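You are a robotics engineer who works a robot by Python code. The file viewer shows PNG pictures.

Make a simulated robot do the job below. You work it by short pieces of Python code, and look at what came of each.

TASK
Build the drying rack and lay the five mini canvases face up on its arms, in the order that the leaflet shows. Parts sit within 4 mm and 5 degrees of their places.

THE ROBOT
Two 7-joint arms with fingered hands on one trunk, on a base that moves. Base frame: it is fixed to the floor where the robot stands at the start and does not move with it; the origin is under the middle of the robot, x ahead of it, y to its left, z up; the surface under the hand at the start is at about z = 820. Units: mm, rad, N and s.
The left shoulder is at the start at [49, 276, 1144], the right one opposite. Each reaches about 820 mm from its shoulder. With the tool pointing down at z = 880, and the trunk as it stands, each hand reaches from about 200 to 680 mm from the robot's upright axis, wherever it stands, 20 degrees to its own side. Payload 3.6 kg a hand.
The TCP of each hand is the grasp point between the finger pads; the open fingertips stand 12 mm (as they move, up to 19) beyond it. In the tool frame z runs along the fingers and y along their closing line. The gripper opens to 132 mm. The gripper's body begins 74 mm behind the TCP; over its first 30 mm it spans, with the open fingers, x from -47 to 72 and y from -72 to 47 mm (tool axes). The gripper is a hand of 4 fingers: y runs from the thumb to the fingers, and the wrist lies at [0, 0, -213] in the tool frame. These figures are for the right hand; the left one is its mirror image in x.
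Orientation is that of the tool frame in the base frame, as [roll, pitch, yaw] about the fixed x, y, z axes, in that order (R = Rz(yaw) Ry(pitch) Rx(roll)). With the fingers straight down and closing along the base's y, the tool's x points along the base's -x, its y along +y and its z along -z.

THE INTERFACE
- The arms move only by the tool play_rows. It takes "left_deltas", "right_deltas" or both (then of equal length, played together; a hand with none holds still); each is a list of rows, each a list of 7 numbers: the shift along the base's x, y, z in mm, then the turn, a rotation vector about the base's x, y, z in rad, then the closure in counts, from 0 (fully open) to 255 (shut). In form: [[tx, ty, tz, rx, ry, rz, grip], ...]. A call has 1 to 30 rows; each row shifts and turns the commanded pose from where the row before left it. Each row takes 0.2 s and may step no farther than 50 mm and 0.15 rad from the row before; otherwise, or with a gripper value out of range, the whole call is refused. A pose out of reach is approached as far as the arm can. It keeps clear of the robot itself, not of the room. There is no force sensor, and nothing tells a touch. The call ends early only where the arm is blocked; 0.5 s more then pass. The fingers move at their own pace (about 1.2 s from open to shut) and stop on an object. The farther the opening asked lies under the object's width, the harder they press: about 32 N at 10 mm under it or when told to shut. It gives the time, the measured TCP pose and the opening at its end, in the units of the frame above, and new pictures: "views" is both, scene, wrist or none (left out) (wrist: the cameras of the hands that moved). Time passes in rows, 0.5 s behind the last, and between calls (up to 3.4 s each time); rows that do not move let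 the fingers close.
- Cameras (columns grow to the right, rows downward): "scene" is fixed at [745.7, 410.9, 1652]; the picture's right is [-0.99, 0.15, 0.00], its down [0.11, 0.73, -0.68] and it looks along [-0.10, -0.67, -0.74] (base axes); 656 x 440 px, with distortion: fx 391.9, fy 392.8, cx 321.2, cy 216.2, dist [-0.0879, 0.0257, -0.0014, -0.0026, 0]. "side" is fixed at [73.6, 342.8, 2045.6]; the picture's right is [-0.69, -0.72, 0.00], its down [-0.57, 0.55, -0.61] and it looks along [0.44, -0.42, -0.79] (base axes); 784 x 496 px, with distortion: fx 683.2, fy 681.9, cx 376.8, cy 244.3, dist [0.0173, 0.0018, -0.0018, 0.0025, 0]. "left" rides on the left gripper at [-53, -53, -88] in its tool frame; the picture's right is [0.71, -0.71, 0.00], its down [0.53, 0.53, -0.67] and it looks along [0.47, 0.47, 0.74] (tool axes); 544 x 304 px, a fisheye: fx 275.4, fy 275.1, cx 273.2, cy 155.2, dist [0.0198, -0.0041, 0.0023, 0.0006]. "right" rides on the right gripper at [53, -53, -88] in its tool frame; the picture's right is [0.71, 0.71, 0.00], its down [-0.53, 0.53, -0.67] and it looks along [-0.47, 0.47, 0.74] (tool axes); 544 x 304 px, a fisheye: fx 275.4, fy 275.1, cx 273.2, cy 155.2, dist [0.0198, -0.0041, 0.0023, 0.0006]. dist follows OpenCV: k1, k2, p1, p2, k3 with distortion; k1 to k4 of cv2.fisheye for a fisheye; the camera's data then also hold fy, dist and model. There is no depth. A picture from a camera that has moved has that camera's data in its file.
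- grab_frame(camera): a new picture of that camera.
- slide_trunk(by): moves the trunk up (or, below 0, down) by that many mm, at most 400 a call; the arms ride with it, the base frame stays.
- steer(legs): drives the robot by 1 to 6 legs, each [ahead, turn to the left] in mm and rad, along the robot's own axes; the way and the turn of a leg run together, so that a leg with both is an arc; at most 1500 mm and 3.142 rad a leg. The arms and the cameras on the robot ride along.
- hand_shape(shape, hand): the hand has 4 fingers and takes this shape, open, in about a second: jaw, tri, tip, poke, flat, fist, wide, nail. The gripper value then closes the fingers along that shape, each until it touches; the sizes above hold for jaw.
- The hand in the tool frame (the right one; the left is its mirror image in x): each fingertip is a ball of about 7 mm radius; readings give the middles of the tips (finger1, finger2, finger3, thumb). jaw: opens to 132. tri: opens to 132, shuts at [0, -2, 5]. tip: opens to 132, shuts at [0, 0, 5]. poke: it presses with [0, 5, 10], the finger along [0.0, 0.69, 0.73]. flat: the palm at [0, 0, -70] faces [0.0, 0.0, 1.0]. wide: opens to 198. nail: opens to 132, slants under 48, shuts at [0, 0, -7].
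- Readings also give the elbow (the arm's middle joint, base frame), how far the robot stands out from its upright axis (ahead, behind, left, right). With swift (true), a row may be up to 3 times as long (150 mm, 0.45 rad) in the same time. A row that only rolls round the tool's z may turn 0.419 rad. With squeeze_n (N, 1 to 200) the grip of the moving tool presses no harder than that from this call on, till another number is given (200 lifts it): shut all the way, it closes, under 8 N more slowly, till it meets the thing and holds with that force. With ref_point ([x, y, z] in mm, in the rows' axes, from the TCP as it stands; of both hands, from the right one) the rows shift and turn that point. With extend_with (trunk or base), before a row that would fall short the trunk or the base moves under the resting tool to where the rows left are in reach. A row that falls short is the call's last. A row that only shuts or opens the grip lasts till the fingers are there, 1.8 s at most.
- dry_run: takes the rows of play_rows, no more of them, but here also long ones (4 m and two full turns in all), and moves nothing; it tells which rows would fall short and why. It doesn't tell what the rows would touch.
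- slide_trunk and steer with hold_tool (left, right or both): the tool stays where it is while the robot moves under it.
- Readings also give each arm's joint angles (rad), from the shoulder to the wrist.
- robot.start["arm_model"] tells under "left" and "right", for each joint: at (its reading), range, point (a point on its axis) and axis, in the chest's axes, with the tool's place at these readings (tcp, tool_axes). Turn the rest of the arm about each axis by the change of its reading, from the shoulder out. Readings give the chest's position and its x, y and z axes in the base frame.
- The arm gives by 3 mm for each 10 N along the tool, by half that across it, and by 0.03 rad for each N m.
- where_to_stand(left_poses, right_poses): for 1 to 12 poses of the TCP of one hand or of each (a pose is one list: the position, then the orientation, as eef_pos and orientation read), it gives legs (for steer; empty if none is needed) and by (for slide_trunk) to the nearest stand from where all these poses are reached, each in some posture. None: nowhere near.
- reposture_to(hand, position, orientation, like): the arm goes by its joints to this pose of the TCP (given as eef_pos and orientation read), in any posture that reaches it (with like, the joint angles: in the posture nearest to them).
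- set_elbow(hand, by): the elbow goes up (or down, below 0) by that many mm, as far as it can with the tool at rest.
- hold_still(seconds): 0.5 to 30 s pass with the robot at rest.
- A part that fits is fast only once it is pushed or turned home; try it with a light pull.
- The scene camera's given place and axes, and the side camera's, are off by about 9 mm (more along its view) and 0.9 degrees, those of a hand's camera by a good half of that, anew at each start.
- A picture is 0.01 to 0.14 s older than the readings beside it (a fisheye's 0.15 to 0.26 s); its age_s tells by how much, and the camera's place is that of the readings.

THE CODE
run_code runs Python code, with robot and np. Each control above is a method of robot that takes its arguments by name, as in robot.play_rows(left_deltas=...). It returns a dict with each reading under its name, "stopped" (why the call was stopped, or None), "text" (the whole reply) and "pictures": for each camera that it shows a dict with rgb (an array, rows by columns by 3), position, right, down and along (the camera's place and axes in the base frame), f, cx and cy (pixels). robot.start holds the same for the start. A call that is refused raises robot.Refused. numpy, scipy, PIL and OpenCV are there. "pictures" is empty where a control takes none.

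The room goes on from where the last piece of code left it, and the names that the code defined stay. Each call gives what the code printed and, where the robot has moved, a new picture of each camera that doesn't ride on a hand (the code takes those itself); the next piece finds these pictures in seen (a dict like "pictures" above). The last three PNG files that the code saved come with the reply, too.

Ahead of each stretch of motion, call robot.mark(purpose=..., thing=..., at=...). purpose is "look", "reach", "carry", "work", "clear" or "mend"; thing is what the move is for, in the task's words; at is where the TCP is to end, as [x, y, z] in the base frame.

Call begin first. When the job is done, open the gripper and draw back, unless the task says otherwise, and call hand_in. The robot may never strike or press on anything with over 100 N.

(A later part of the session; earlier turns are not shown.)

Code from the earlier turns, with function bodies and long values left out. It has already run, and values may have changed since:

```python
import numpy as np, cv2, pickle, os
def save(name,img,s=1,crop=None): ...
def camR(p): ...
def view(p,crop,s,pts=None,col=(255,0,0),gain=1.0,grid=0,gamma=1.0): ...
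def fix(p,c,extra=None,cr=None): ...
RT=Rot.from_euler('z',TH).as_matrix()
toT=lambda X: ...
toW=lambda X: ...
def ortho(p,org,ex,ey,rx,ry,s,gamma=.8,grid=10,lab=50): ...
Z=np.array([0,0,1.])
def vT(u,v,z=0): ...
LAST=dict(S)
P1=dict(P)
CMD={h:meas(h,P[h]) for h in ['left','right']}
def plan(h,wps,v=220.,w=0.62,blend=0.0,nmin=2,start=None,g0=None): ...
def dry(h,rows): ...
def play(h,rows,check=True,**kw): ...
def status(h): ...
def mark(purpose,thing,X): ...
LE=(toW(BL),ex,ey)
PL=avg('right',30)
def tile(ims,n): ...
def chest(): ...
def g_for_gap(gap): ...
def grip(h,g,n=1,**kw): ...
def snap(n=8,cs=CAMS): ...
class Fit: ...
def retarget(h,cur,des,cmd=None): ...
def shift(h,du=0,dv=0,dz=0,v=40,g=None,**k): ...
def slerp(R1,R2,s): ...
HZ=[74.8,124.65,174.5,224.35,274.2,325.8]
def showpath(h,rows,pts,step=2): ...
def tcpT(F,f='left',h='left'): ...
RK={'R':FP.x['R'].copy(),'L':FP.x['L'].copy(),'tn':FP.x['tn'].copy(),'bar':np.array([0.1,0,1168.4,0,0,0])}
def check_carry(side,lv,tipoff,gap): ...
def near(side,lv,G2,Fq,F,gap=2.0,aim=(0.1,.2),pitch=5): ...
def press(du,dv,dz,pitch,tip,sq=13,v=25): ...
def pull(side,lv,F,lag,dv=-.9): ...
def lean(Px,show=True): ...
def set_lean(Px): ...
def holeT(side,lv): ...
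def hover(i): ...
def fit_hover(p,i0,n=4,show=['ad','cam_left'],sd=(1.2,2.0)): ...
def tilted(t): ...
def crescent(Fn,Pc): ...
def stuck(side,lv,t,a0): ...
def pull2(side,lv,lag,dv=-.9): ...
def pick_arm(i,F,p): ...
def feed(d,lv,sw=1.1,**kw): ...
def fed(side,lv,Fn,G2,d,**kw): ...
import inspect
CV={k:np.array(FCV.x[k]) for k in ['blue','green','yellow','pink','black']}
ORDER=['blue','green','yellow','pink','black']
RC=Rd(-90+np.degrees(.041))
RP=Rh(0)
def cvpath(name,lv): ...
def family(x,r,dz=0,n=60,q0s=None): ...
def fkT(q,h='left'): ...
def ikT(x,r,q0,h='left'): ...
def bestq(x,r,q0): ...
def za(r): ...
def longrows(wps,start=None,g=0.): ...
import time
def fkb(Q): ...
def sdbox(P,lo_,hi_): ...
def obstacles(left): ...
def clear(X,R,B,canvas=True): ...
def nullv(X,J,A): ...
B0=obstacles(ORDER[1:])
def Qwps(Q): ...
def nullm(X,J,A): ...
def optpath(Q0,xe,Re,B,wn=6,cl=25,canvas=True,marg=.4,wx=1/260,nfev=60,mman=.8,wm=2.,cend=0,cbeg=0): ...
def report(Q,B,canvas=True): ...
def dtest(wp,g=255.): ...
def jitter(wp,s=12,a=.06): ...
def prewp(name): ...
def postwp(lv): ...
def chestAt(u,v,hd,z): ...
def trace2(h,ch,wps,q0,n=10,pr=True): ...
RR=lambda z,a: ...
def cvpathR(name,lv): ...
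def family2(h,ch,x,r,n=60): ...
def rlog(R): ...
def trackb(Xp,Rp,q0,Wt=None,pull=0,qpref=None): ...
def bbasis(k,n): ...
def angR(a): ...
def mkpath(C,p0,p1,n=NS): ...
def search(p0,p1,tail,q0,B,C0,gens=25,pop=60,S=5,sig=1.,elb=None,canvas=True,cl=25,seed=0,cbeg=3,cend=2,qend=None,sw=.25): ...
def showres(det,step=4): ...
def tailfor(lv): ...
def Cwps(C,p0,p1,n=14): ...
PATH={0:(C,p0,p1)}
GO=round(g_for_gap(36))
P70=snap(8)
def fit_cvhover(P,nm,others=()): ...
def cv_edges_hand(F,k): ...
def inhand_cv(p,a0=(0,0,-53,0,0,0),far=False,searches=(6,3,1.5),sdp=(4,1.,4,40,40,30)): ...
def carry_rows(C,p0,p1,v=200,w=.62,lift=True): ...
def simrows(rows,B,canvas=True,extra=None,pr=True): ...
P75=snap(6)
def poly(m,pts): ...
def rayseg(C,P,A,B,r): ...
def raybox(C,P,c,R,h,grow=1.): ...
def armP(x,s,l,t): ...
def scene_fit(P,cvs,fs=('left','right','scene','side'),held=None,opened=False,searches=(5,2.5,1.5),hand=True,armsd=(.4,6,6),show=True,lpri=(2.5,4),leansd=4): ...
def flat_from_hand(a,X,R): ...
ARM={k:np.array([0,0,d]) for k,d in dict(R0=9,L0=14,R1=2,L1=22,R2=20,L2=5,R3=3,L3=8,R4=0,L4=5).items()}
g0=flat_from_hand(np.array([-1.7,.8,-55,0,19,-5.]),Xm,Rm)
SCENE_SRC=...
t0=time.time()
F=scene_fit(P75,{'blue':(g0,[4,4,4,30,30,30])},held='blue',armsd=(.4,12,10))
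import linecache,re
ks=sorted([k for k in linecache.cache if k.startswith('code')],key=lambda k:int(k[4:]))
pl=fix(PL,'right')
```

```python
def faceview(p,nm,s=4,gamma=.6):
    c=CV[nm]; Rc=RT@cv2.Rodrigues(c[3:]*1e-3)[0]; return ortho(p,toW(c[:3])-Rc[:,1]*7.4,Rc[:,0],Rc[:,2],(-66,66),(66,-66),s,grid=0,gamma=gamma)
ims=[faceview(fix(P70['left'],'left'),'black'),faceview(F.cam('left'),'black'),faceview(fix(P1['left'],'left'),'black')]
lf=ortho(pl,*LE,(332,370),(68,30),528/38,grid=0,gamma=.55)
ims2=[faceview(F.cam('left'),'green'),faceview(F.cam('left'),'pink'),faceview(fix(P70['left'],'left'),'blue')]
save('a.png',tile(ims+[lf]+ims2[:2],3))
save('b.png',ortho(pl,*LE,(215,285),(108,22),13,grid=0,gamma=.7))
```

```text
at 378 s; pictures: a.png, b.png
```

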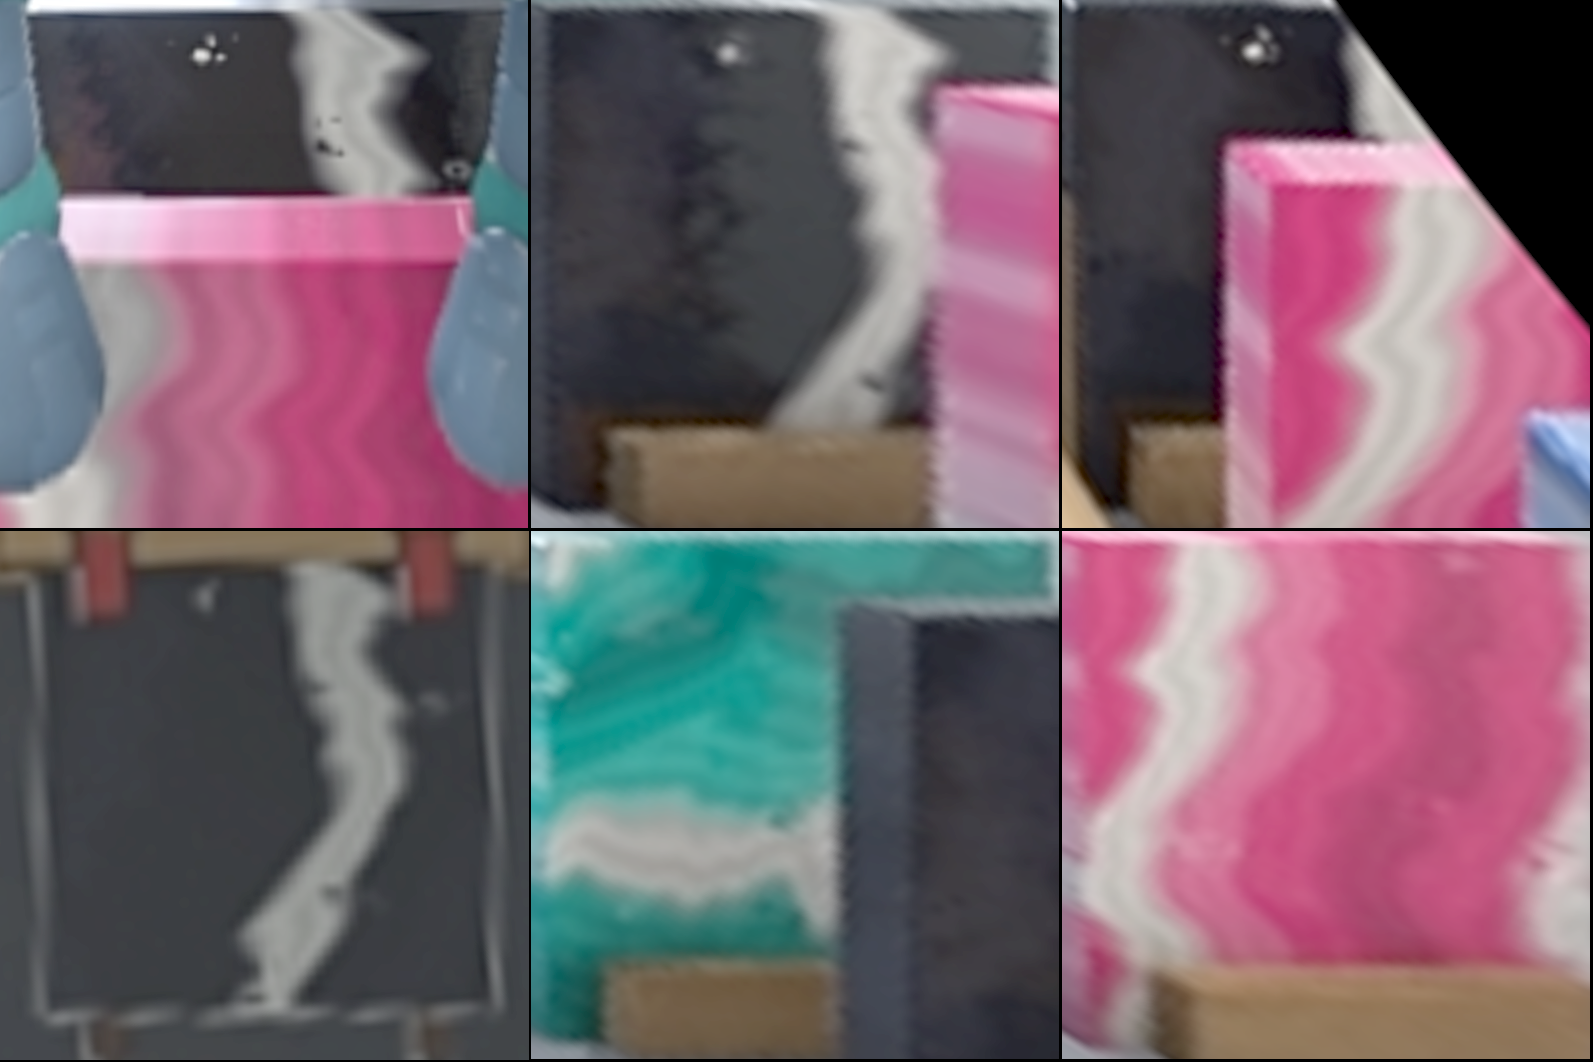

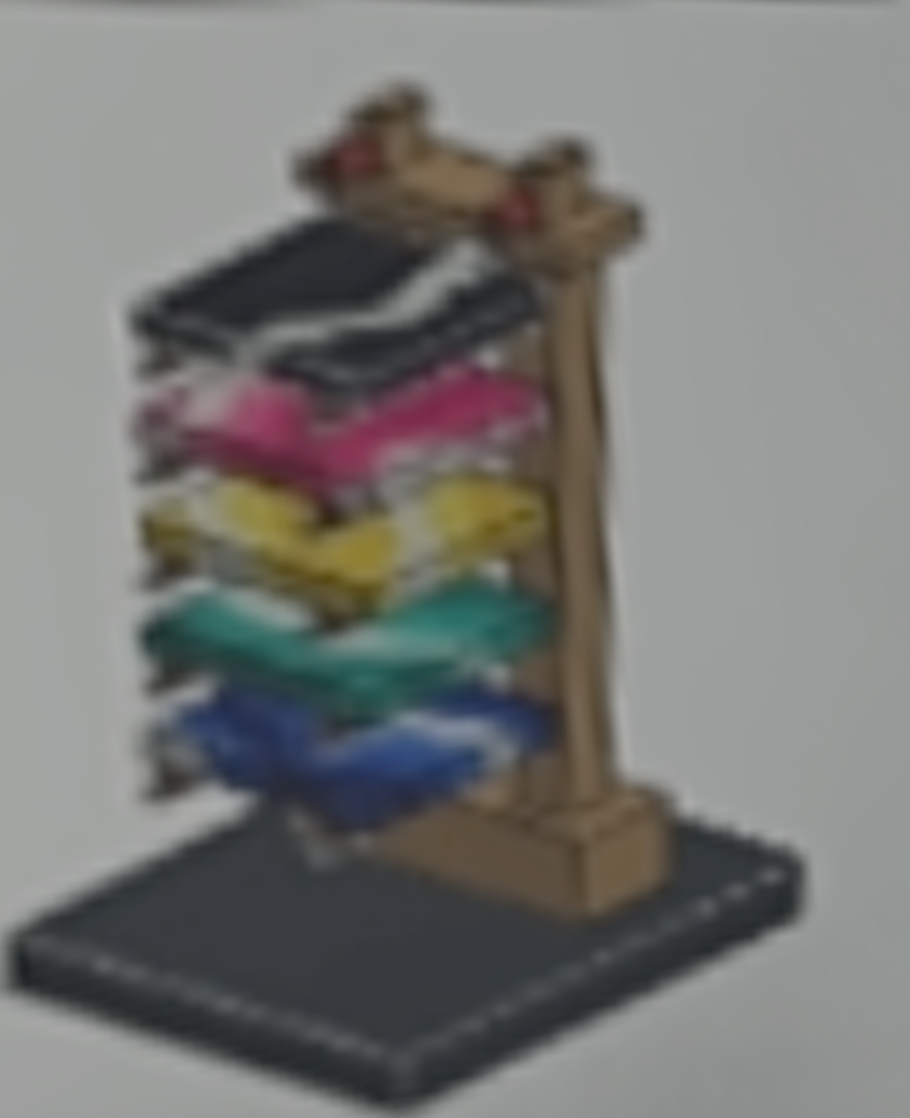

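```python
for k in ARM: ARM[k]=F.x[k].copy()
for s in 'LR': RK[s]=F.x[s].copy()
def cvtarget(lv,x=None):
    x=x or {**ARM,'L':RK['L'],'R':RK['R']}; t=(x['L'][4]+x['R'][4])/2e3; h=HZ[lv]+13.3
    u=-87.3+(x['L'][0]+x['R'][0])/2+.7*t*h
    P_={s:[armP(x,s,lv,tt) for tt in(9,72.5,136)] for s in 'LR'}; zf={s:[p[2]+5.83 for p in P_[s]] for s in 'LR'}
    pitch=-np.mean([(zf[s][0]-zf[s][2])/127 for s in 'LR'])*1e3; roll=(zf['L'][1]-zf['R'][1])/90*1e3
    tw=abs((zf['L'][0]-zf['L'][2])-(zf['R'][0]-zf['R'][2]))/4
    return np.array([u,0,(zf['L'][1]+zf['R'][1])/2+7.4+tw,roll,pitch,0])
def slide_rows(cur,lv,above=3.):
    tg=cvtarget(lv); X0,R0=CMD['left']; x0=toT(X0)
    mid=tg+[-44,0,10,0,0,0]; Xm,Rm=retarget('left',cur,mid); Xe,Re=retarget('left',cur,tg+[0,0,above,0,0,0]); xm=toT(Xm); xe=toT(Xe)
    wp=[(toW([xm[0],xm[1]+70,xm[2]]),Rm,255,150),(toW([xm[0],xm[1]+16,xm[2]]),Rm,255,130),(toW([xm[0]+5,xm[1]+3,xm[2]]),Rm,255,80),(toW([xm[0]+18,xm[1],xm[2]-1]),Rm,255,80),(Xe,Re,255,60)]
    print('target',tg.round(1),'tcp mid',xm.round(1),'end',xe.round(1)); return plan('left',wp,w=.5),Xe
rows,Xe=slide_rows(F.x['blue'],0); showpath('left',rows,np.array([[0,0,0]]),1); print(dry('left',rows)); _=simrows(rows,B0,pr=False)
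```

```text
target [-87.7   0.  936.4 -12.3 -24.5   0. ] tcp mid [-183.    -1.7  946.3] end [-139.    -1.7  939.3]
0 [[-185.0, 130.0, 947.0]]
1 [[-185.0, 122.0, 947.0]]
2 [[-184.0, 96.0, 947.0]]
3 [[-183.0, 68.0, 946.0]]
4 [[-183.0, 42.0, 946.0]]
5 [[-182.0, 18.0, 946.0]]
6 [[-176.0, 3.0, 946.0]]
7 [[-164.0, -1.0, 945.0]]
8 [[-152.0, -2.0, 942.0]]
9 [[-142.0, -2.0, 940.0]]
10 [[-139.0, -2.0, 939.0]]
every row is in reach
rows 10 max step 28.2 0.016 end q [0.28, -0.01, -0.72, 1.3, -1.42, -1.54, -2.29] elbow [-374.  277.  982.] min margin 0.37 max joint step per row 0.11
at 378 s; pictures: scene, side
```

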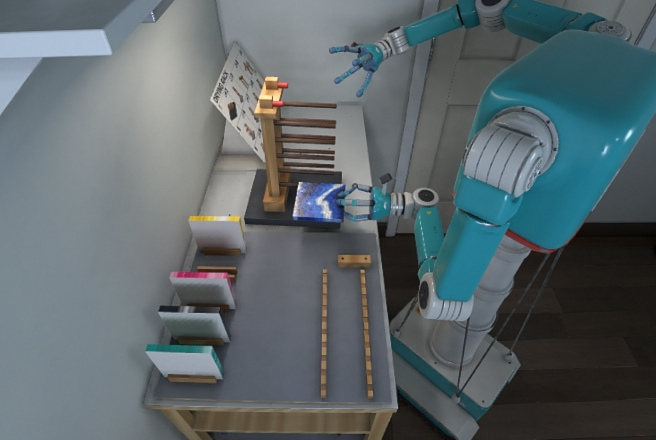

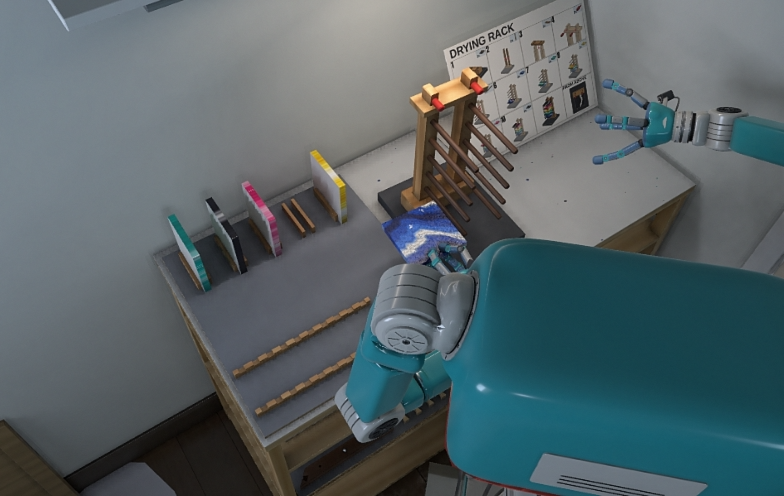

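```python
class Rec(dict):
    def __getitem__(s,k): s.used.add(k); return dict.__getitem__(s,k)
def fsolve(s,searches=(4,2.5,1.5),show=None):
    keys=list(s.pri); off=np.r_[0,np.cumsum([len(s.x[k]) for k in keys])]; mu=np.concatenate([np.ones(len(s.x[k]))*s.pri[k][0] for k in keys]); sd0=np.concatenate([np.ones(len(s.x[k]))*s.pri[k][1] for k in keys])
    dep={k:[] for k in keys}
    for i,e in enumerate(s.E):
        r=Rec(s.x); r.used=set(); e['fn'](r)
        for k in r.used|{'cam_'+e['f']}: dep[k].append(i)
    def one(e,x,c,Rc):
        d=e['fn'](x); A,B=toW(d[0]),toW(d[1])
        if len(d)>2: A,B=s.sil(c,A,B,d[2])
        a=A-c['position']; b=B-c['position']; n=np.array([a[1]*b[2]-a[2]*b[1],a[2]*b[0]-a[0]*b[2],a[0]*b[1]-a[1]*b[0]]); return e['ray']@(Rc@n)*(c['f']/e['sg']/np.sqrt(n@n))
    for sr in searches:
        s.measure(sr); eo=np.r_[0,np.cumsum([len(e['uv']) for e in s.E])]
        for it in range(3):
            x=s.x; cs={f:s.cam(f,x) for f in s.c}; Rs={f:camR(c) for f,c in cs.items()}; r0=[one(e,x,cs[e['f']],Rs[e['f']]) for e in s.E]; r=np.concatenate(r0)
            if it==0:
                J=np.zeros((eo[-1],off[-1]))
                for ki,k in enumerate(keys):
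                    for j in range(len(x[k])):
                        x2=dict(x); x2[k]=x[k].copy(); x2[k][j]+=1e-2; c2,R2=cs,Rs
                        if k.startswith('cam_'): f=k[4:]; c2={f:s.cam(f,x2)}; R2={f:camR(c2[f])}
                        for i in dep[k]:
                            e=s.E[i]
                            if len(e['uv']): J[eo[i]:eo[i+1],off[ki]+j]=(one(e,x2,c2[e['f']],R2[e['f']])-r0[i])/1e-2
            v=np.concatenate([x[k] for k in keys]); d=np.zeros_like(v)
            for ir in range(8):
                rr=r+J@d; w=1/(1+rr*rr/(2.5 if ir>1 or it else 20)); H=J.T@(J*w[:,None])+np.diag(1/sd0**2); d=-np.linalg.solve(H,J.T@(w*r)+(v-mu)/sd0**2)
            s.x={k:(v+d)[off[i]:off[i+1]] for i,k in enumerate(keys)}
    s.cov=np.linalg.inv(H); sd=np.sqrt(np.diag(s.cov)); s.sd={k:sd[off[i]:off[i+1]] for i,k in enumerate(keys)}; s.rms=np.median(np.abs(rr))
    for k in (show if show is not None else s.pri): print(' ',k,np.round(s.x[k],2).tolist(),'sd',np.round(s.sd[k],2).tolist())
    return s.x
Fit.fsolve=fsolve; SCENE_SRC=SCENE_SRC.replace('F.solve(','F.fsolve('); exec(SCENE_SRC)
def drawall(F):
    save('a.png',F.draw('left',(60,0,500,250),4)); save('b.png',tile([F.draw('scene',(240,60,380,240),5),F.draw('side',(375,60,535,280),4)],2)); save('c.png',F.draw('right',(170,0,430,200),5))
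mark('carry','blue canvas',Xe-Z*3); play('left',rows); status('left')
P76=snap(8); t0=time.time(); F=scene_fit(P76,{'blue':(cvtarget(0)+[0,0,3,0,0,0],[3,3,3,8,8,8])},held='blue'); print(time.time()-t0,tcpT(F)[0]); drawall(F)
```

```text
t=380.2 left cmd [-139.    -1.7  939.3] meas-cmd [-2.6  0.4 -0.4] mrad [-1.5  2.2  0.6] w 20.4 q [0.26, -0.02, -0.72, 1.31, -1.44, -1.54, -2.3] elbow [-380.5  274.   981.9]
  L [0.63, 45.07, 849.88, -0.44, -13.18, -1.49] sd [0.3, 0.23, 0.13, 1.42, 1.8, 3.11]
  R [0.5, -44.97, 849.97, 0.81, -12.8, -2.65] sd [0.3, 0.23, 0.13, 1.43, 1.75, 3.0]
  blue [-86.1, -0.16, 938.89, -11.88, -22.72, 2.6] sd [0.35, 0.28, 0.21, 2.56, 2.61, 3.15]
  blue_d [63.18, 63.07, 6.26] sd [0.21, 0.16, 0.06]
  cam_left [-0.02, 0.21, 0.08, 0.04, 2.88, 1.09] sd [0.54, 0.51, 0.42, 2.39, 2.53, 2.26]
  cam_right [0.29, -0.35, -0.95, -1.17, 0.06, 1.61] sd [0.72, 0.77, 0.55, 1.86, 1.67, 1.61]
3.1594078540802 [-141.4   -0.7  938.6]
at 380 s; pictures: scene, side, a.png, b.png, c.png
```

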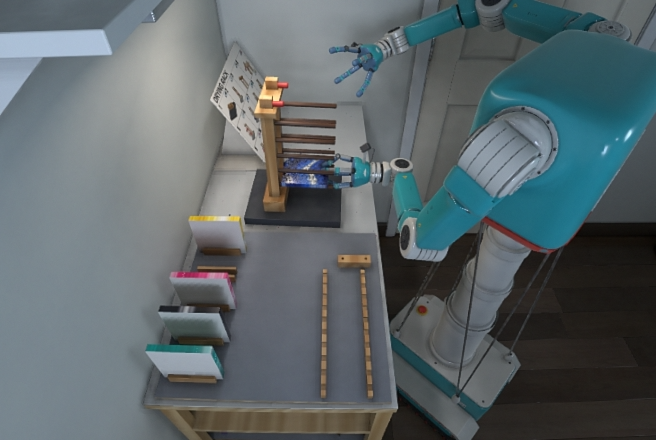

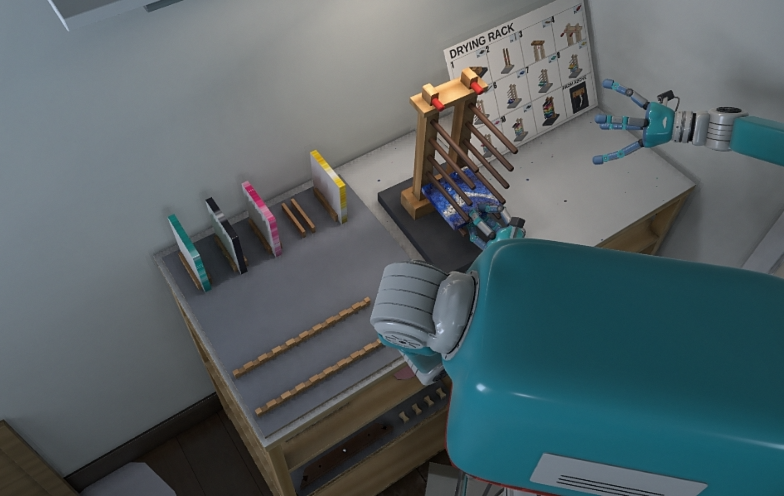

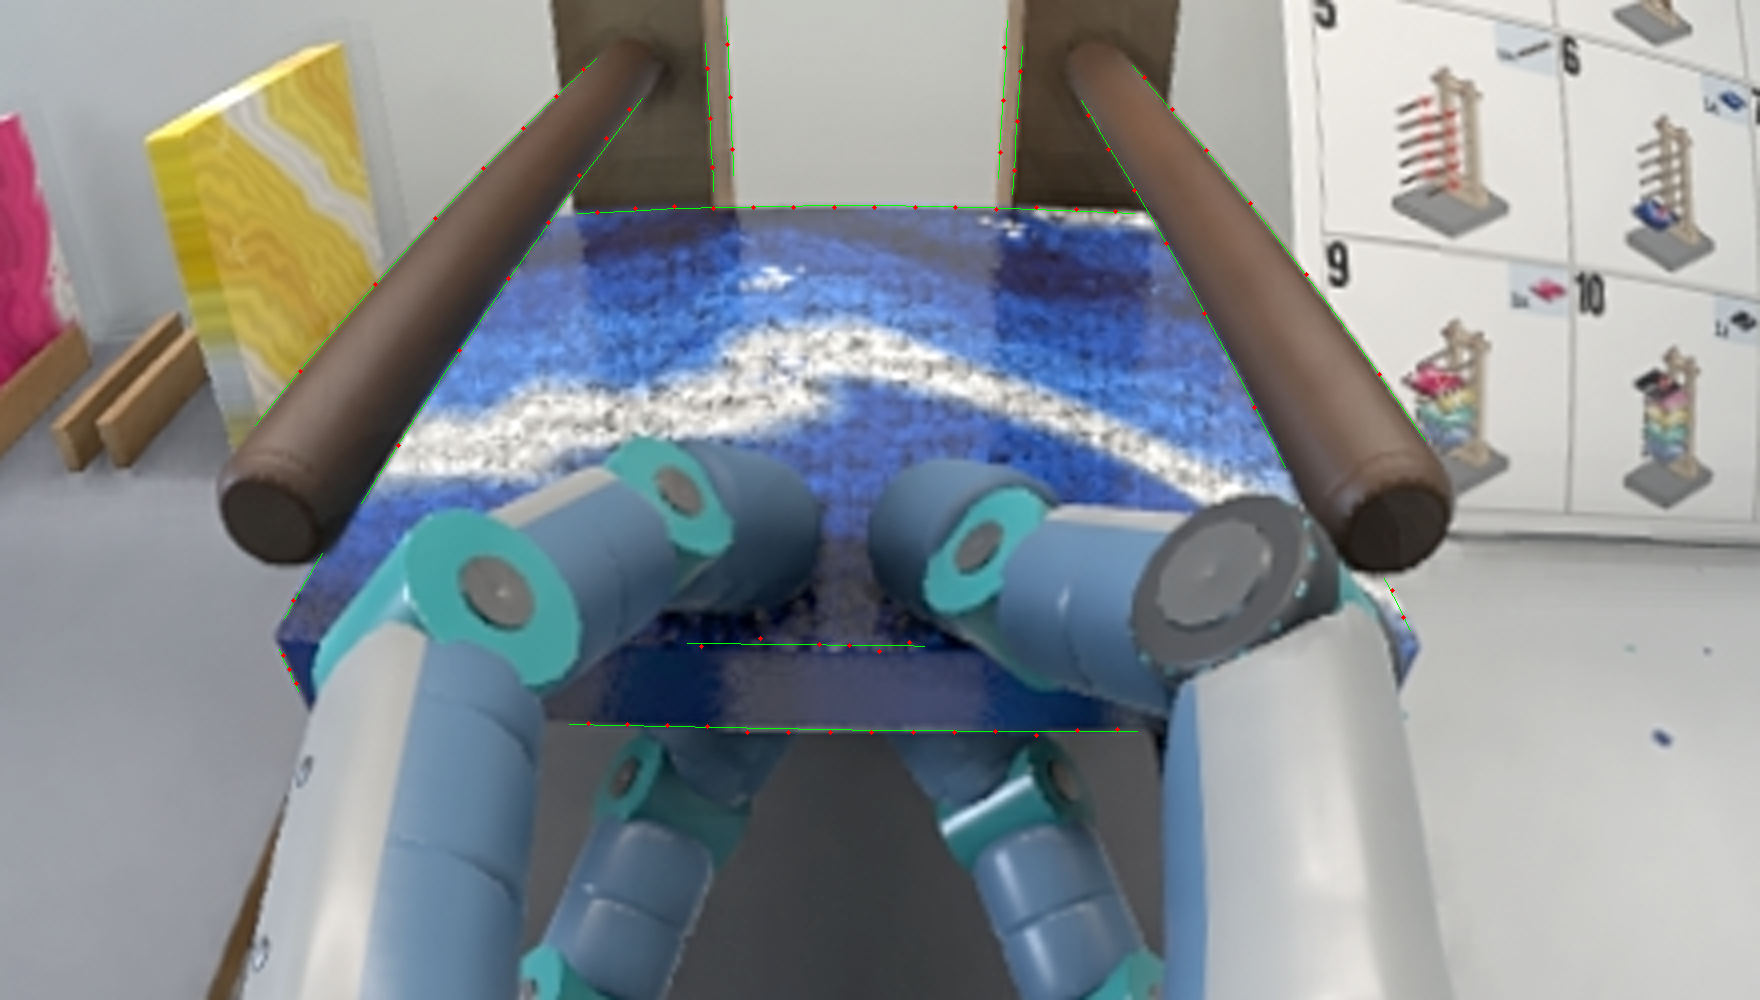

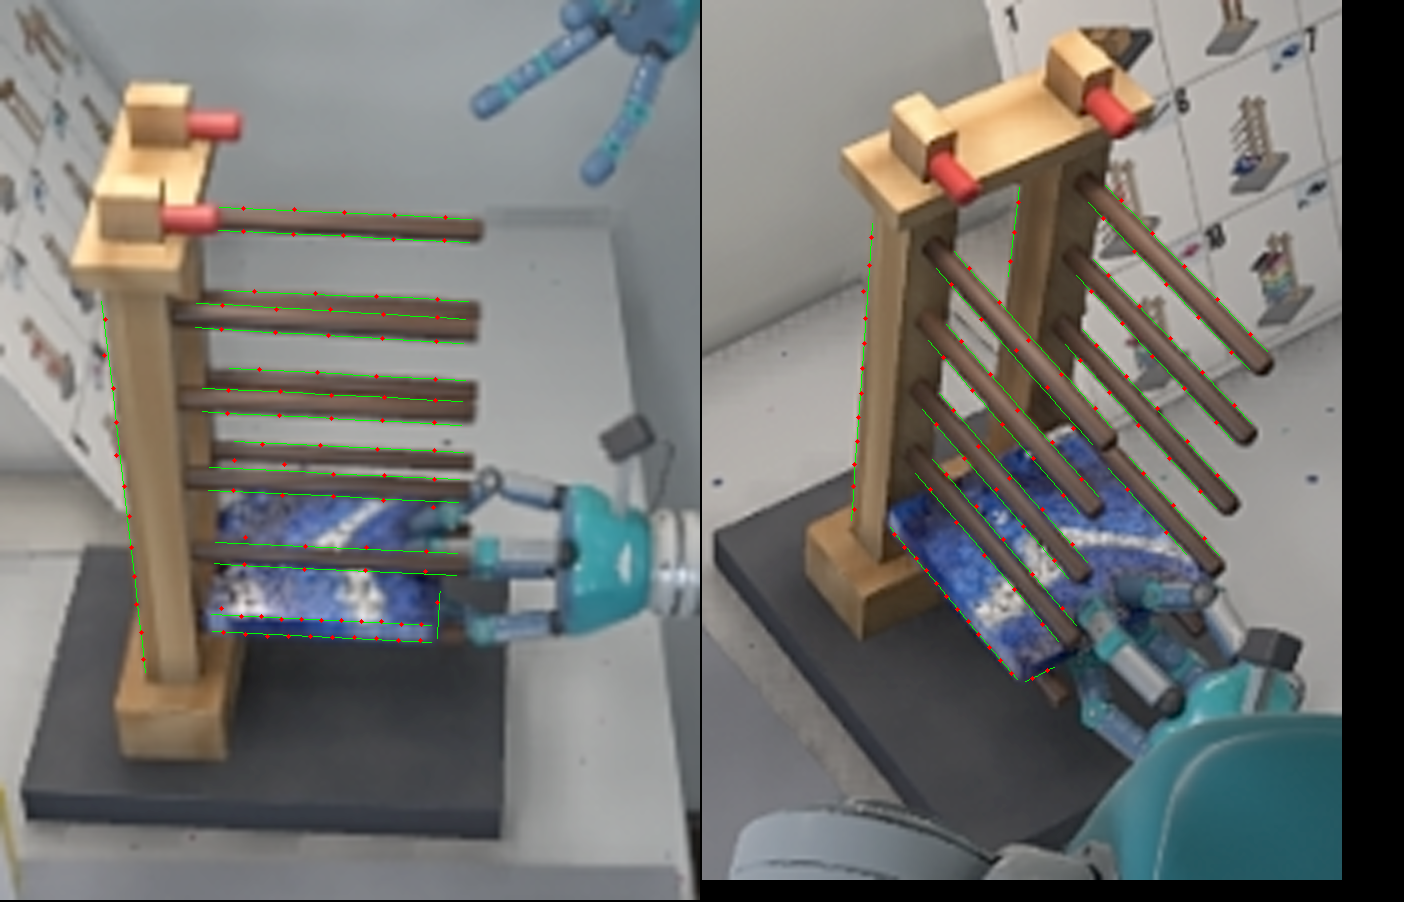

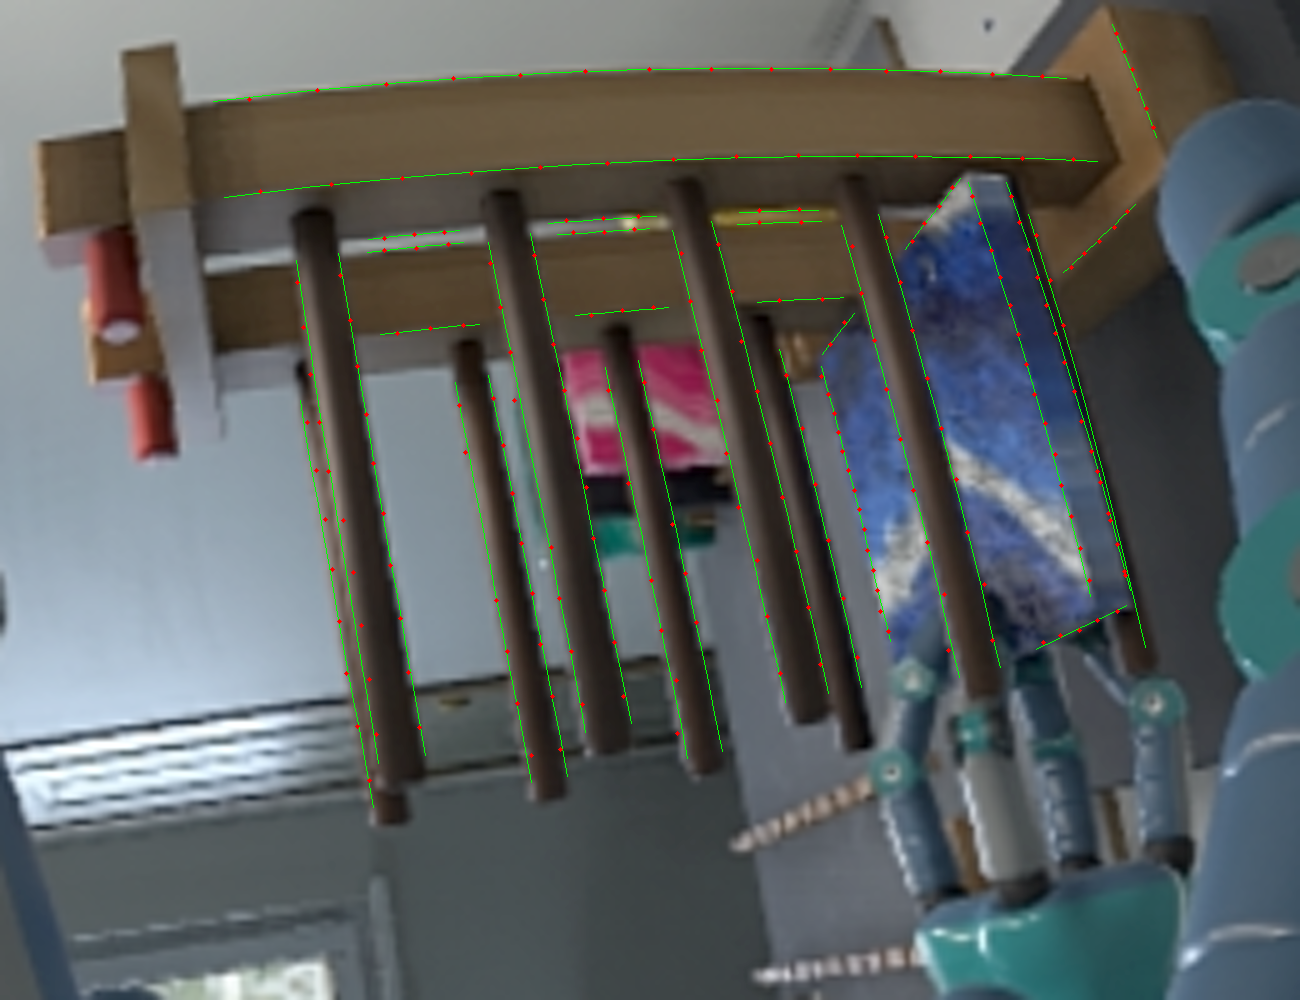

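```python
GR=round(g_for_gap(25))
d=cvtarget(0)[:3]-F.x['blue'][:3]+[-.4,0,-.2]; print(d)
shift('left',*d,v=12); status('left')
mark('clear','blue canvas',CMD['left'][0]+vT(-45,0,0)); grip('left',GR); status('left')
P77=snap(8); F=scene_fit(P77,{'blue':(cvtarget(0),[3,3,3,8,8,8])},opened=True); print(tcpT(F)[0]); drawall(F)
```

```text
[-1.9  0.2 -2.7]
t=381.3 left cmd [-140.9   -1.6  936.6] meas-cmd [-2.7  1.2 -1.8] mrad [-0.6  2.4 -0.1] w 20.4 q [0.26, -0.02, -0.72, 1.31, -1.44, -1.54, -2.28] elbow [-378.3  277.7  979.5]
t=382.4 left cmd [-140.9   -1.6  936.6] meas-cmd [-2.7  1.1 -1.5] mrad [-2.2  1.4  0.5] w 43.6 q [0.26, -0.02, -0.72, 1.31, -1.44, -1.54, -2.28] elbow [-378.3  277.7  979.5]
  L [0.68, 44.93, 849.83, 0.31, -13.5, -0.09] sd [0.31, 0.24, 0.13, 1.43, 1.8, 3.18]
  R [0.42, -44.94, 849.97, 1.0, -13.06, -0.51] sd [0.31, 0.23, 0.13, 1.44, 1.77, 3.07]
  blue [-88.5, 0.87, 935.49, -3.36, -26.99, -2.24] sd [0.36, 0.33, 0.24, 2.75, 2.61, 3.02]
  blue_d [63.39, 63.39, 7.4] sd [0.11, 0.11, 0.06]
  cam_left [-0.37, 0.18, -0.78, -0.2, 1.45, -0.62] sd [0.64, 0.53, 0.54, 2.53, 2.79, 2.37]
  cam_right [0.24, -0.19, -0.46, -0.53, 0.03, 1.81] sd [0.71, 0.77, 0.57, 1.88, 1.68, 1.64]
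[-143.4   -0.2  935.3]
at 382 s; pictures: scene, side, a.png, b.png, c.png
```

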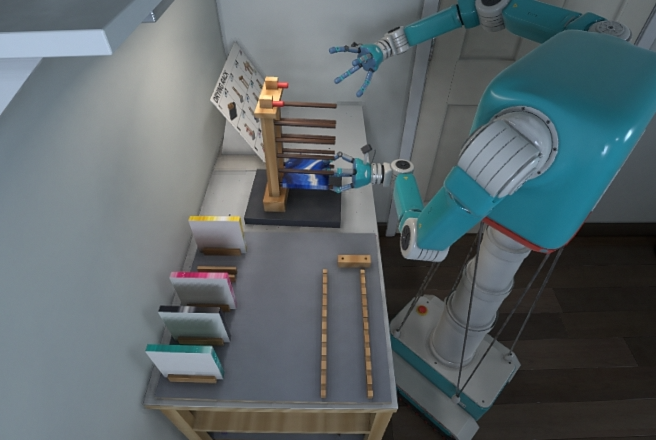

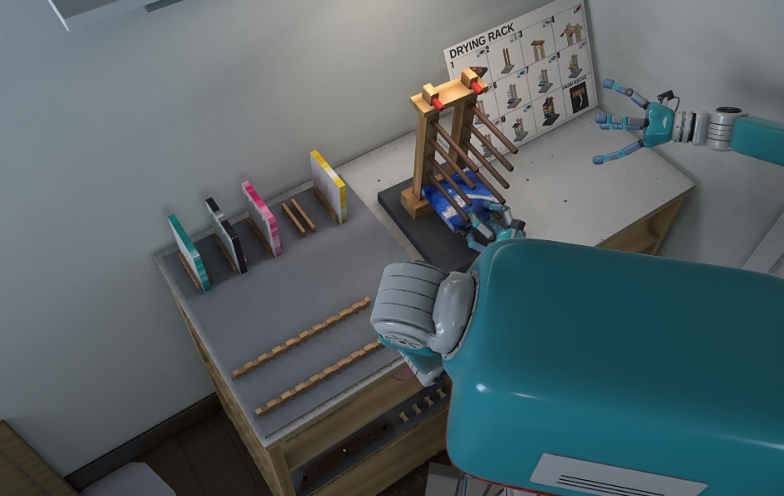

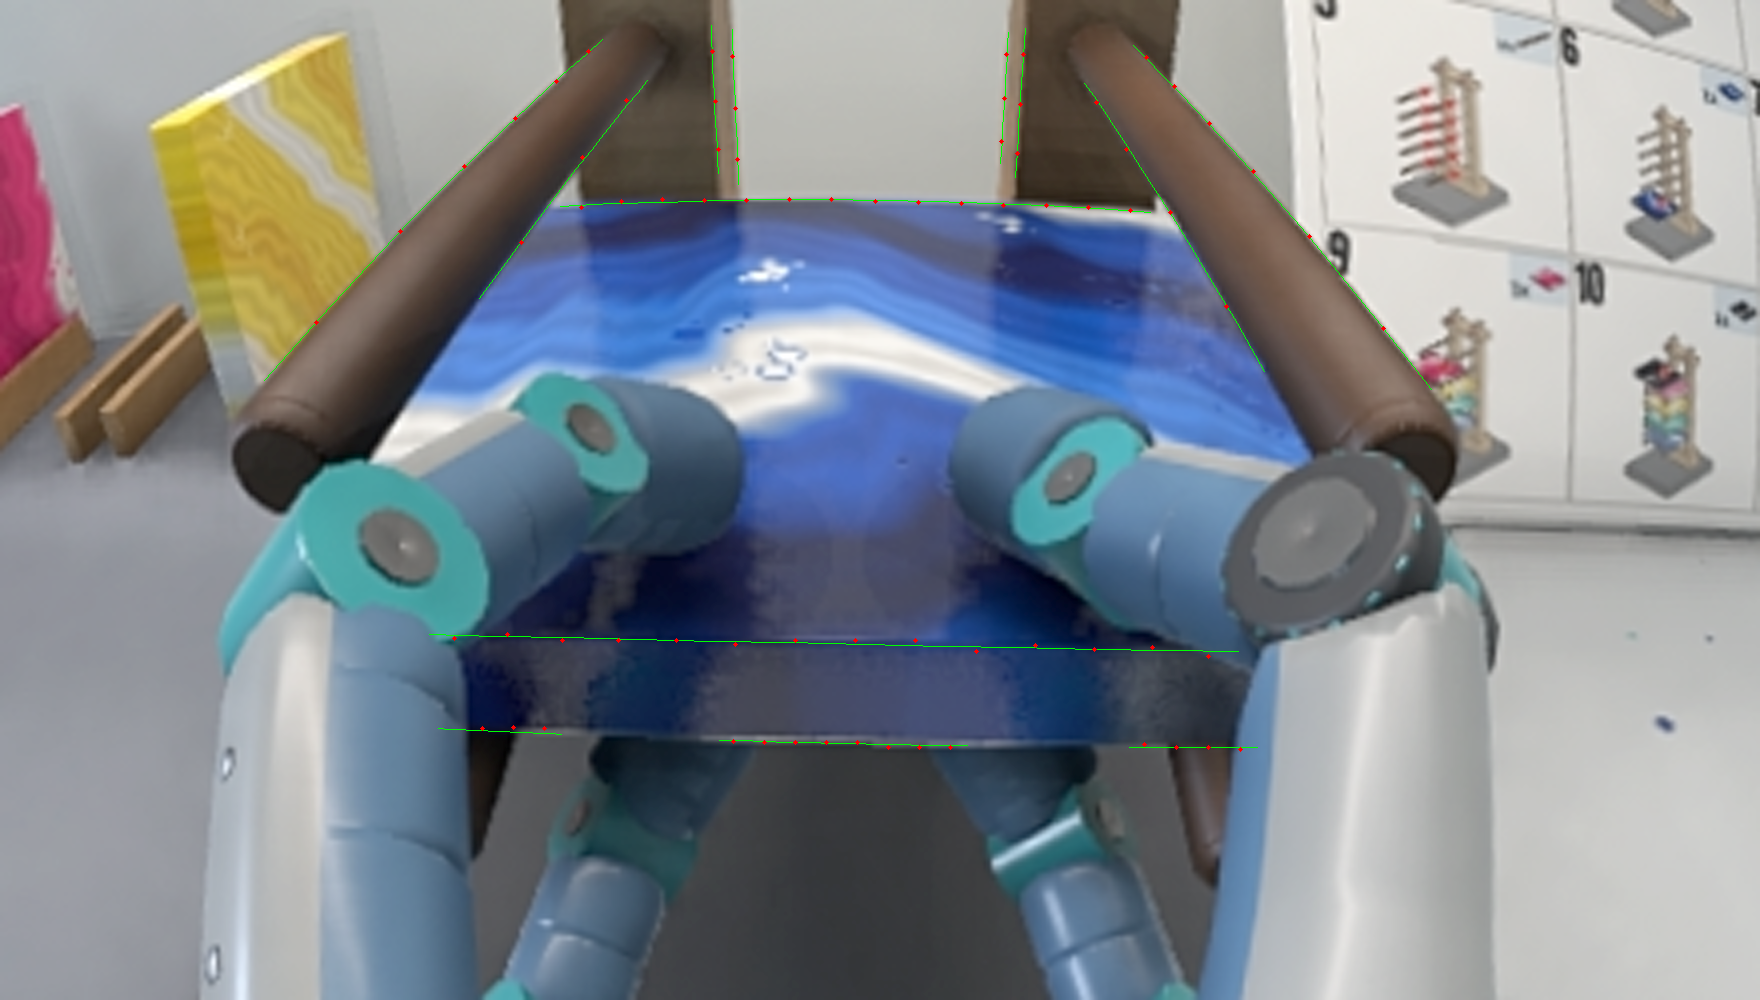

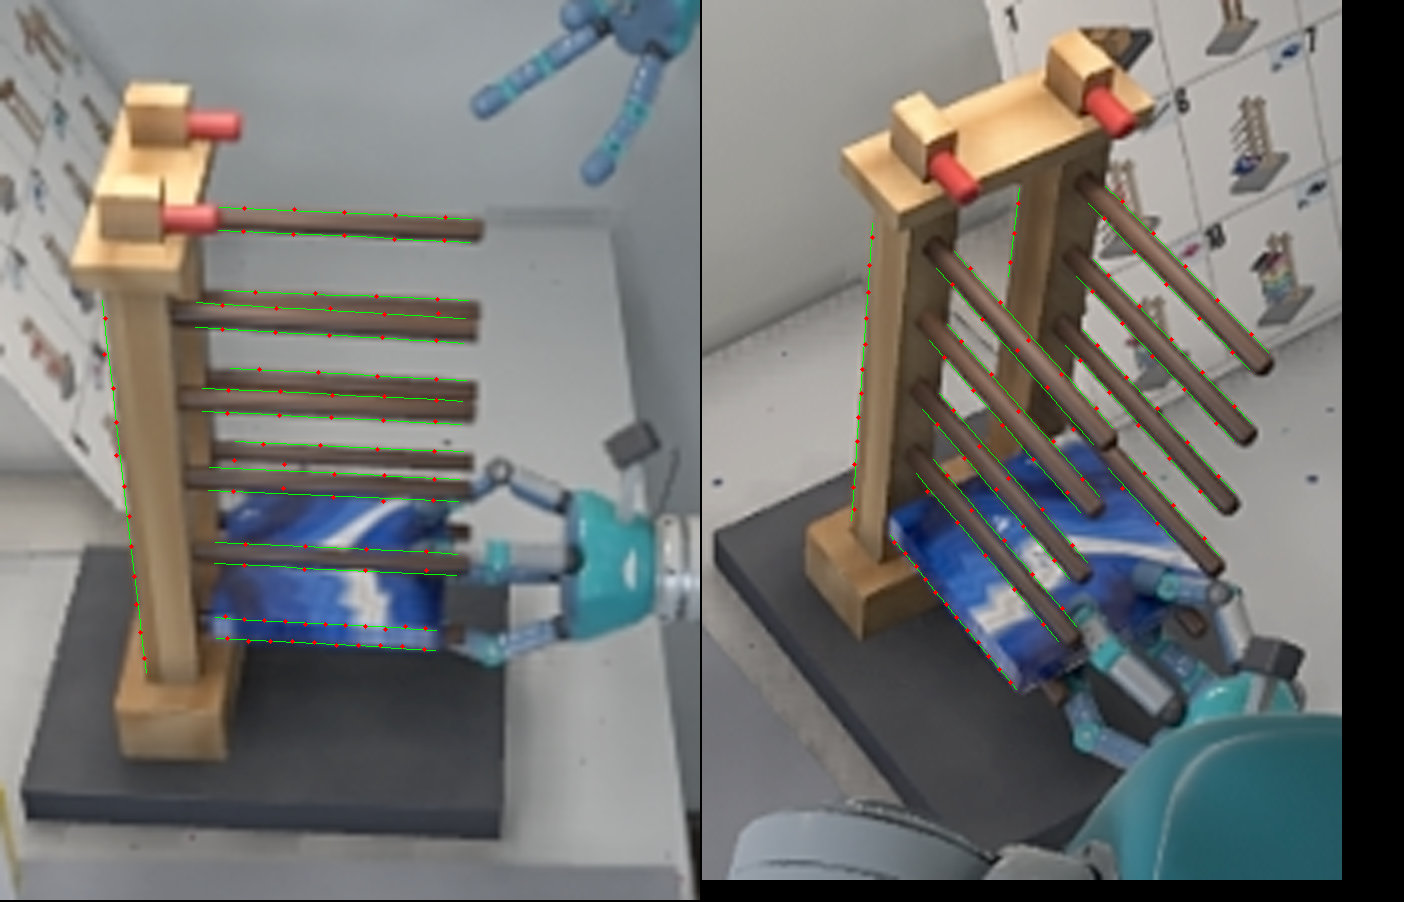

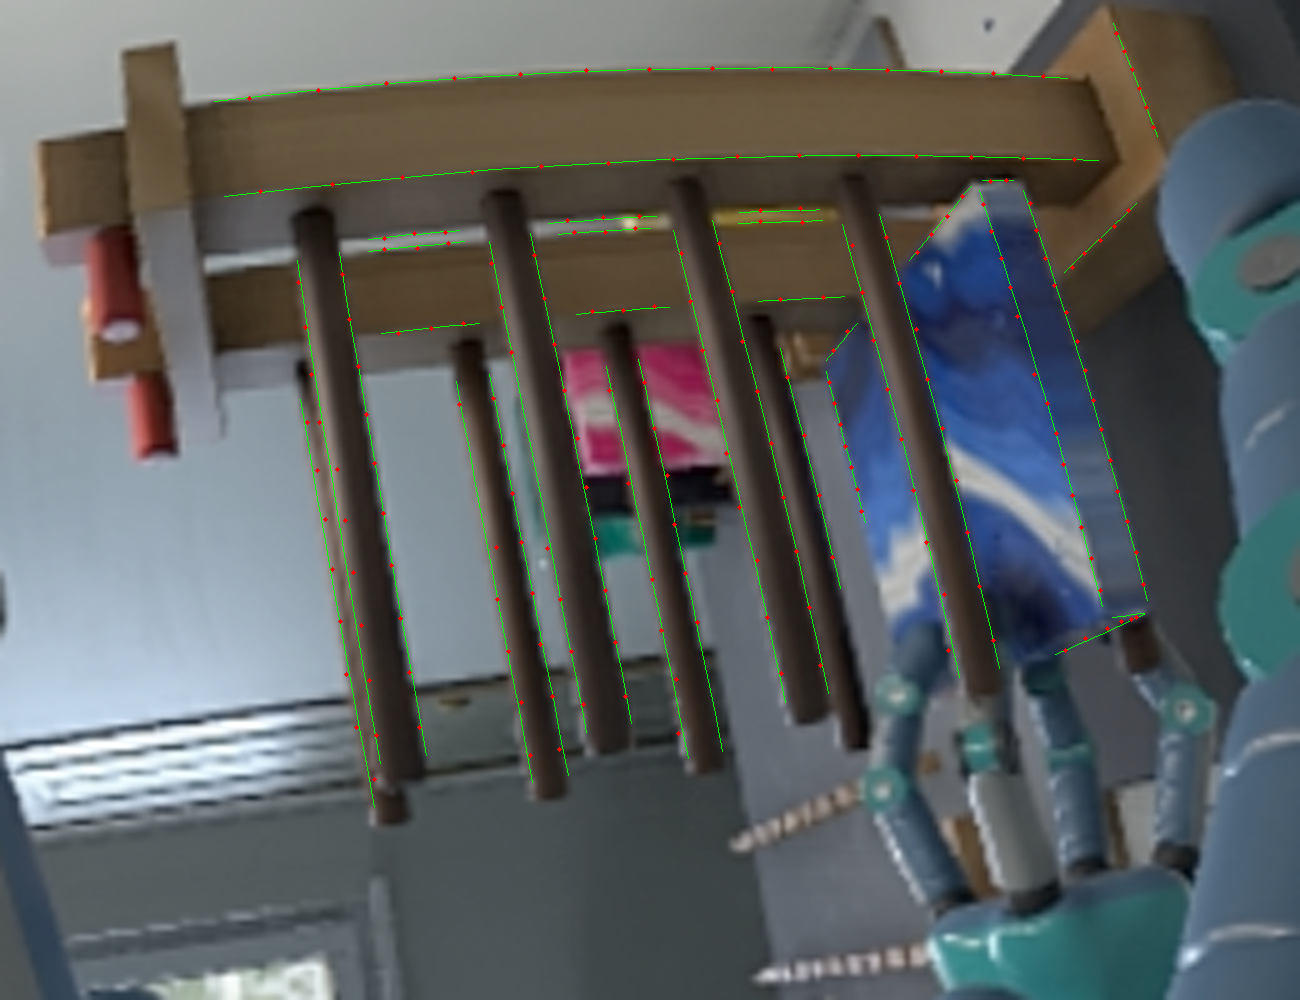

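```python
PLACED={'blue':F.x['blue'].copy()}
def obstacles(left):
    B=[([-167,-52,850],[0,52,1131]),([-47,-76,850],[28,76,1195]),([-190,-110,800],[86,110,850]),([-298,-500,700],[225,640,829]),([225,-500,700],[400,900,2000]),([-272,224,820],[-145,590,850])]
    for k in ORDER:
        c=CV[k]; B.append(([c[0]-45,c[1]-20,820],[c[0]+45,c[1]+20,852]))
        if k in left: B.append(([c[0]-64,c[1]-11,820],[c[0]+64,c[1]+11,957]))
    for k,p in PLACED.items(): B.append((p[:3]-[64,64,9],p[:3]+[64,64,9]))
    return B
def qalong(wps,q0=None):
    X0,R0=CMD['left']; Xs=[];Rs=[]
    for w in wps:
        x,r=w[0],w[1]
        for s in np.linspace(0,1,7)[1:]: Xs.append(toT(X0+(x-X0)*s)); Rs.append(RT.T@slerp(R0,r,s))
        X0,R0=x,r
    return trackb(np.array(Xs)[None],np.array(Rs)[None],np.array(LAST['left_joint angles']) if q0 is None else q0)[0][0,-1]
QPICK={nm:trace2('left',chest(),[('c',toW([-120,110,1165]),RC)]+prewp(nm)[:2],[1.32,1.25,-0.99,1.9,-1.4,1.73,-0.67],pr=False)[0] for nm in ORDER}; print(QPICK)
def plan_return(lv,gens=50,seed=0,C0=None):
    nm=ORDER[lv+1]; c=CV[nm]; X0,R0=CMD['left']; x0=toT(X0); ub=-187.
    pre=[(toW([x0[0]-22,x0[1],x0[2]-.4]),R0,GR,80),(toW([ub+3,x0[1]+2,x0[2]]),R0,GR,110),(toW([ub-1,x0[1]+25,x0[2]+1]),RP,GR,150),(toW([ub-1,85,x0[2]+2]),RP,GR,200)]
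    a0=np.array([ub-1,85,x0[2]+2,np.pi/2,-np.pi/2,0]); a1=np.array([c[0]+1.5,c[1]-1,996,.041,0,0]); q0_=qalong(pre)
    if C0 is None: C0=PATH[min(lv+1,3)][0][::-1].copy(); C0[:,2]=np.array([x0[2]+5,990,1000,1020]); C0[-1,:2]=[c[0]-40,c[1]-10]
    B=obstacles(ORDER[lv+1:]); Cr,f,det=search(a0,a1,None,q0_,B,C0,gens=gens,canvas=False,cl=30,cbeg=-4,cend=13,qend=QPICK[nm],seed=seed); print(f); showres(det,5)
    return pre,Cr,a0,a1,B
def return_rows(pre,Cr,a0,a1):
    wp=pre+[(x,r,GR,235) for n,x,r in Cwps(Cr,a0,a1,30)[1:]]+[(toW(np.r_[a1[:2],984]),RC,GR,80)]
    rows=plan('left',wp,w=.7,blend=.05)
    for k,r in enumerate(rows): r[6]=float(GR if k<8 else GO)
    return rows
RET=plan_return(0); rows=return_rows(*RET[:4]); _=simrows(rows,RET[4],canvas=False); print(dry('left',rows))
```

```text
{'blue': array([ 1.5,  1.3, -2.3,  1. , -0.8,  1. , -1.8]), 'green': array([ 1.2,  1.6, -2.2,  0.8, -0.6,  1.1, -2.4]), 'yellow': array([ 1.5,  1.1, -2.2,  0.9, -0.8,  1.1, -1.7]), 'pink': array([ 1.4,  1.4, -2.1,  1.1, -0.9,  1. , -1.9]), 'black': array([ 1.2,  1.6, -1.9,  1. , -0.9,  1.1, -2.1])}
5.747828301454739
c0 [4.2] c1 [[1.4 1.7 1.3 1.4 1.6]] minman [0.3 0.3 0.3 0.3 0.3] margin [0.3 0.3 0.3 0.3 0.3] elbow end [[-154.0, 510.0, 1321.0], [-155.0, 511.0, 1319.0], [-152.0, 506.0, 1324.0], [-151.0, 504.0, 1327.0], [-156.0, 513.0, 1319.0]]
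0 [-0.01, 0.14, -0.82, 1.69, -1.48, -1.56, -2.37] tcp [-188.0, 85.0, 939.0] z [1.0, -0.0, -0.0] a [0.0, 0.0, 1.0] clr 14 man 2.11
5 [-0.18, 0.74, -0.74, 2.07, -1.11, -1.1, -2.26] tcp [-125.0, 168.0, 932.0] z [0.89, -0.43, -0.14] a [0.12, -0.07, 0.99] clr 42 man 1.46
10 [-0.22, 1.35, -0.61, 2.22, -0.49, -0.79, -2.31] tcp [-72.0, 242.0, 942.0] z [0.7, -0.53, -0.48] a [0.29, -0.39, 0.87] clr 73 man 0.83
15 [-0.11, 1.79, -0.7, 2.21, -0.02, -0.55, -2.51] tcp [-37.0, 308.0, 963.0] z [0.57, -0.41, -0.72] a [0.32, -0.7, 0.64] clr 81 man 0.46
20 [-0.11, 2.04, -0.76, 2.19, 0.08, -0.38, -2.54] tcp [-24.0, 364.0, 990.0] z [0.52, -0.3, -0.8] a [0.3, -0.81, 0.51] clr 58 man 0.33
25 [0.11, 2.18, -1.07, 2.15, -0.21, -0.2, -2.25] tcp [-16.0, 414.0, 1014.0] z [0.51, -0.28, -0.81] a [0.31, -0.82, 0.48] clr 66 man 0.36
30 [0.72, 2.18, -1.64, 1.98, -0.48, 0.05, -2.14] tcp [6.0, 459.0, 1026.0] z [0.49, -0.32, -0.81] a [0.3, -0.81, 0.5] clr 56 man 0.35
35 [1.1, 2.09, -1.97, 1.64, -0.34, 0.38, -2.39] tcp [49.0, 501.0, 1022.0] z [0.42, -0.35, -0.84] a [0.26, -0.84, 0.48] clr 43 man 0.56
40 [1.09, 1.84, -1.96, 1.15, -0.47, 0.81, -2.42] tcp [93.0, 535.0, 1007.0] z [0.2, -0.25, -0.95] a [0.16, -0.95, 0.28] clr 25 man 0.79
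43 [1.13, 1.59, -2.0, 0.8, -0.71, 1.11, -2.4] tcp [111.0, 551.0, 996.0] z [0.0, 0.0, -1.0] a [0.04, -1.0, 0.0] clr 14 man 0.79
1 [-145.0, -2.0, 937.0] q [0.27, -0.02, -0.72, 1.3, -1.44, -1.54, -2.28] clr -47 man 2.08
3 [-176.0, 2.0, 937.0] q [0.22, -0.04, -0.77, 1.34, -1.48, -1.58, -2.3] clr -16 man 2.07
5 [-188.0, 58.0, 938.0] q [0.05, 0.08, -0.81, 1.61, -1.48, -1.56, -2.36] clr -3 man 2.13
7 [-165.0, 115.0, 935.0] q [-0.09, 0.36, -0.82, 1.86, -1.38, -1.38, -2.32] clr 27 man 1.97
9 [-128.0, 164.0, 933.0] q [-0.18, 0.71, -0.74, 2.07, -1.12, -1.12, -2.27] clr 42 man 1.5
11 [-93.0, 211.0, 936.0] q [-0.23, 1.08, -0.64, 2.19, -0.75, -0.91, -2.29] clr 55 man 1.06
13 [-64.0, 255.0, 946.0] q [-0.21, 1.44, -0.61, 2.23, -0.39, -0.75, -2.34] clr 82 man 0.74
15 [-40.0, 303.0, 962.0] q [-0.14, 1.76, -0.68, 2.21, -0.06, -0.57, -2.48] clr 85 man 0.47
17 [-23.0, 377.0, 997.0] q [-0.14, 2.1, -0.77, 2.18, -0.04, -0.33, -2.39] clr 59 man 0.33
19 [7.0, 457.0, 1024.0] q [0.71, 2.17, -1.63, 1.98, -0.62, 0.05, -1.99] clr 54 man 0.3
21 [66.0, 514.0, 1017.0] q [1.21, 2.02, -2.07, 1.47, -0.4, 0.54, -2.39] clr 41 man 0.63
23 [96.0, 538.0, 1005.0] q [1.19, 1.8, -2.07, 1.1, -0.49, 0.85, -2.42] clr 23 man 0.78
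25 [109.0, 549.0, 995.0] q [1.19, 1.61, -2.11, 0.84, -0.62, 1.05, -2.42] clr 13 man 0.79
27 [111.0, 551.0, 984.0] q [1.15, 1.56, -2.11, 0.78, -0.62, 1.07, -2.44] clr 2 man 0.77
rows 27 max step 46.1 0.138 end q [1.15, 1.56, -2.11, 0.78, -0.62, 1.07, -2.44] elbow [-149.  502. 1314.] min margin 0.29 max joint step per row 0.72
every row is in reach
at 382 s; pictures: scene, side
```

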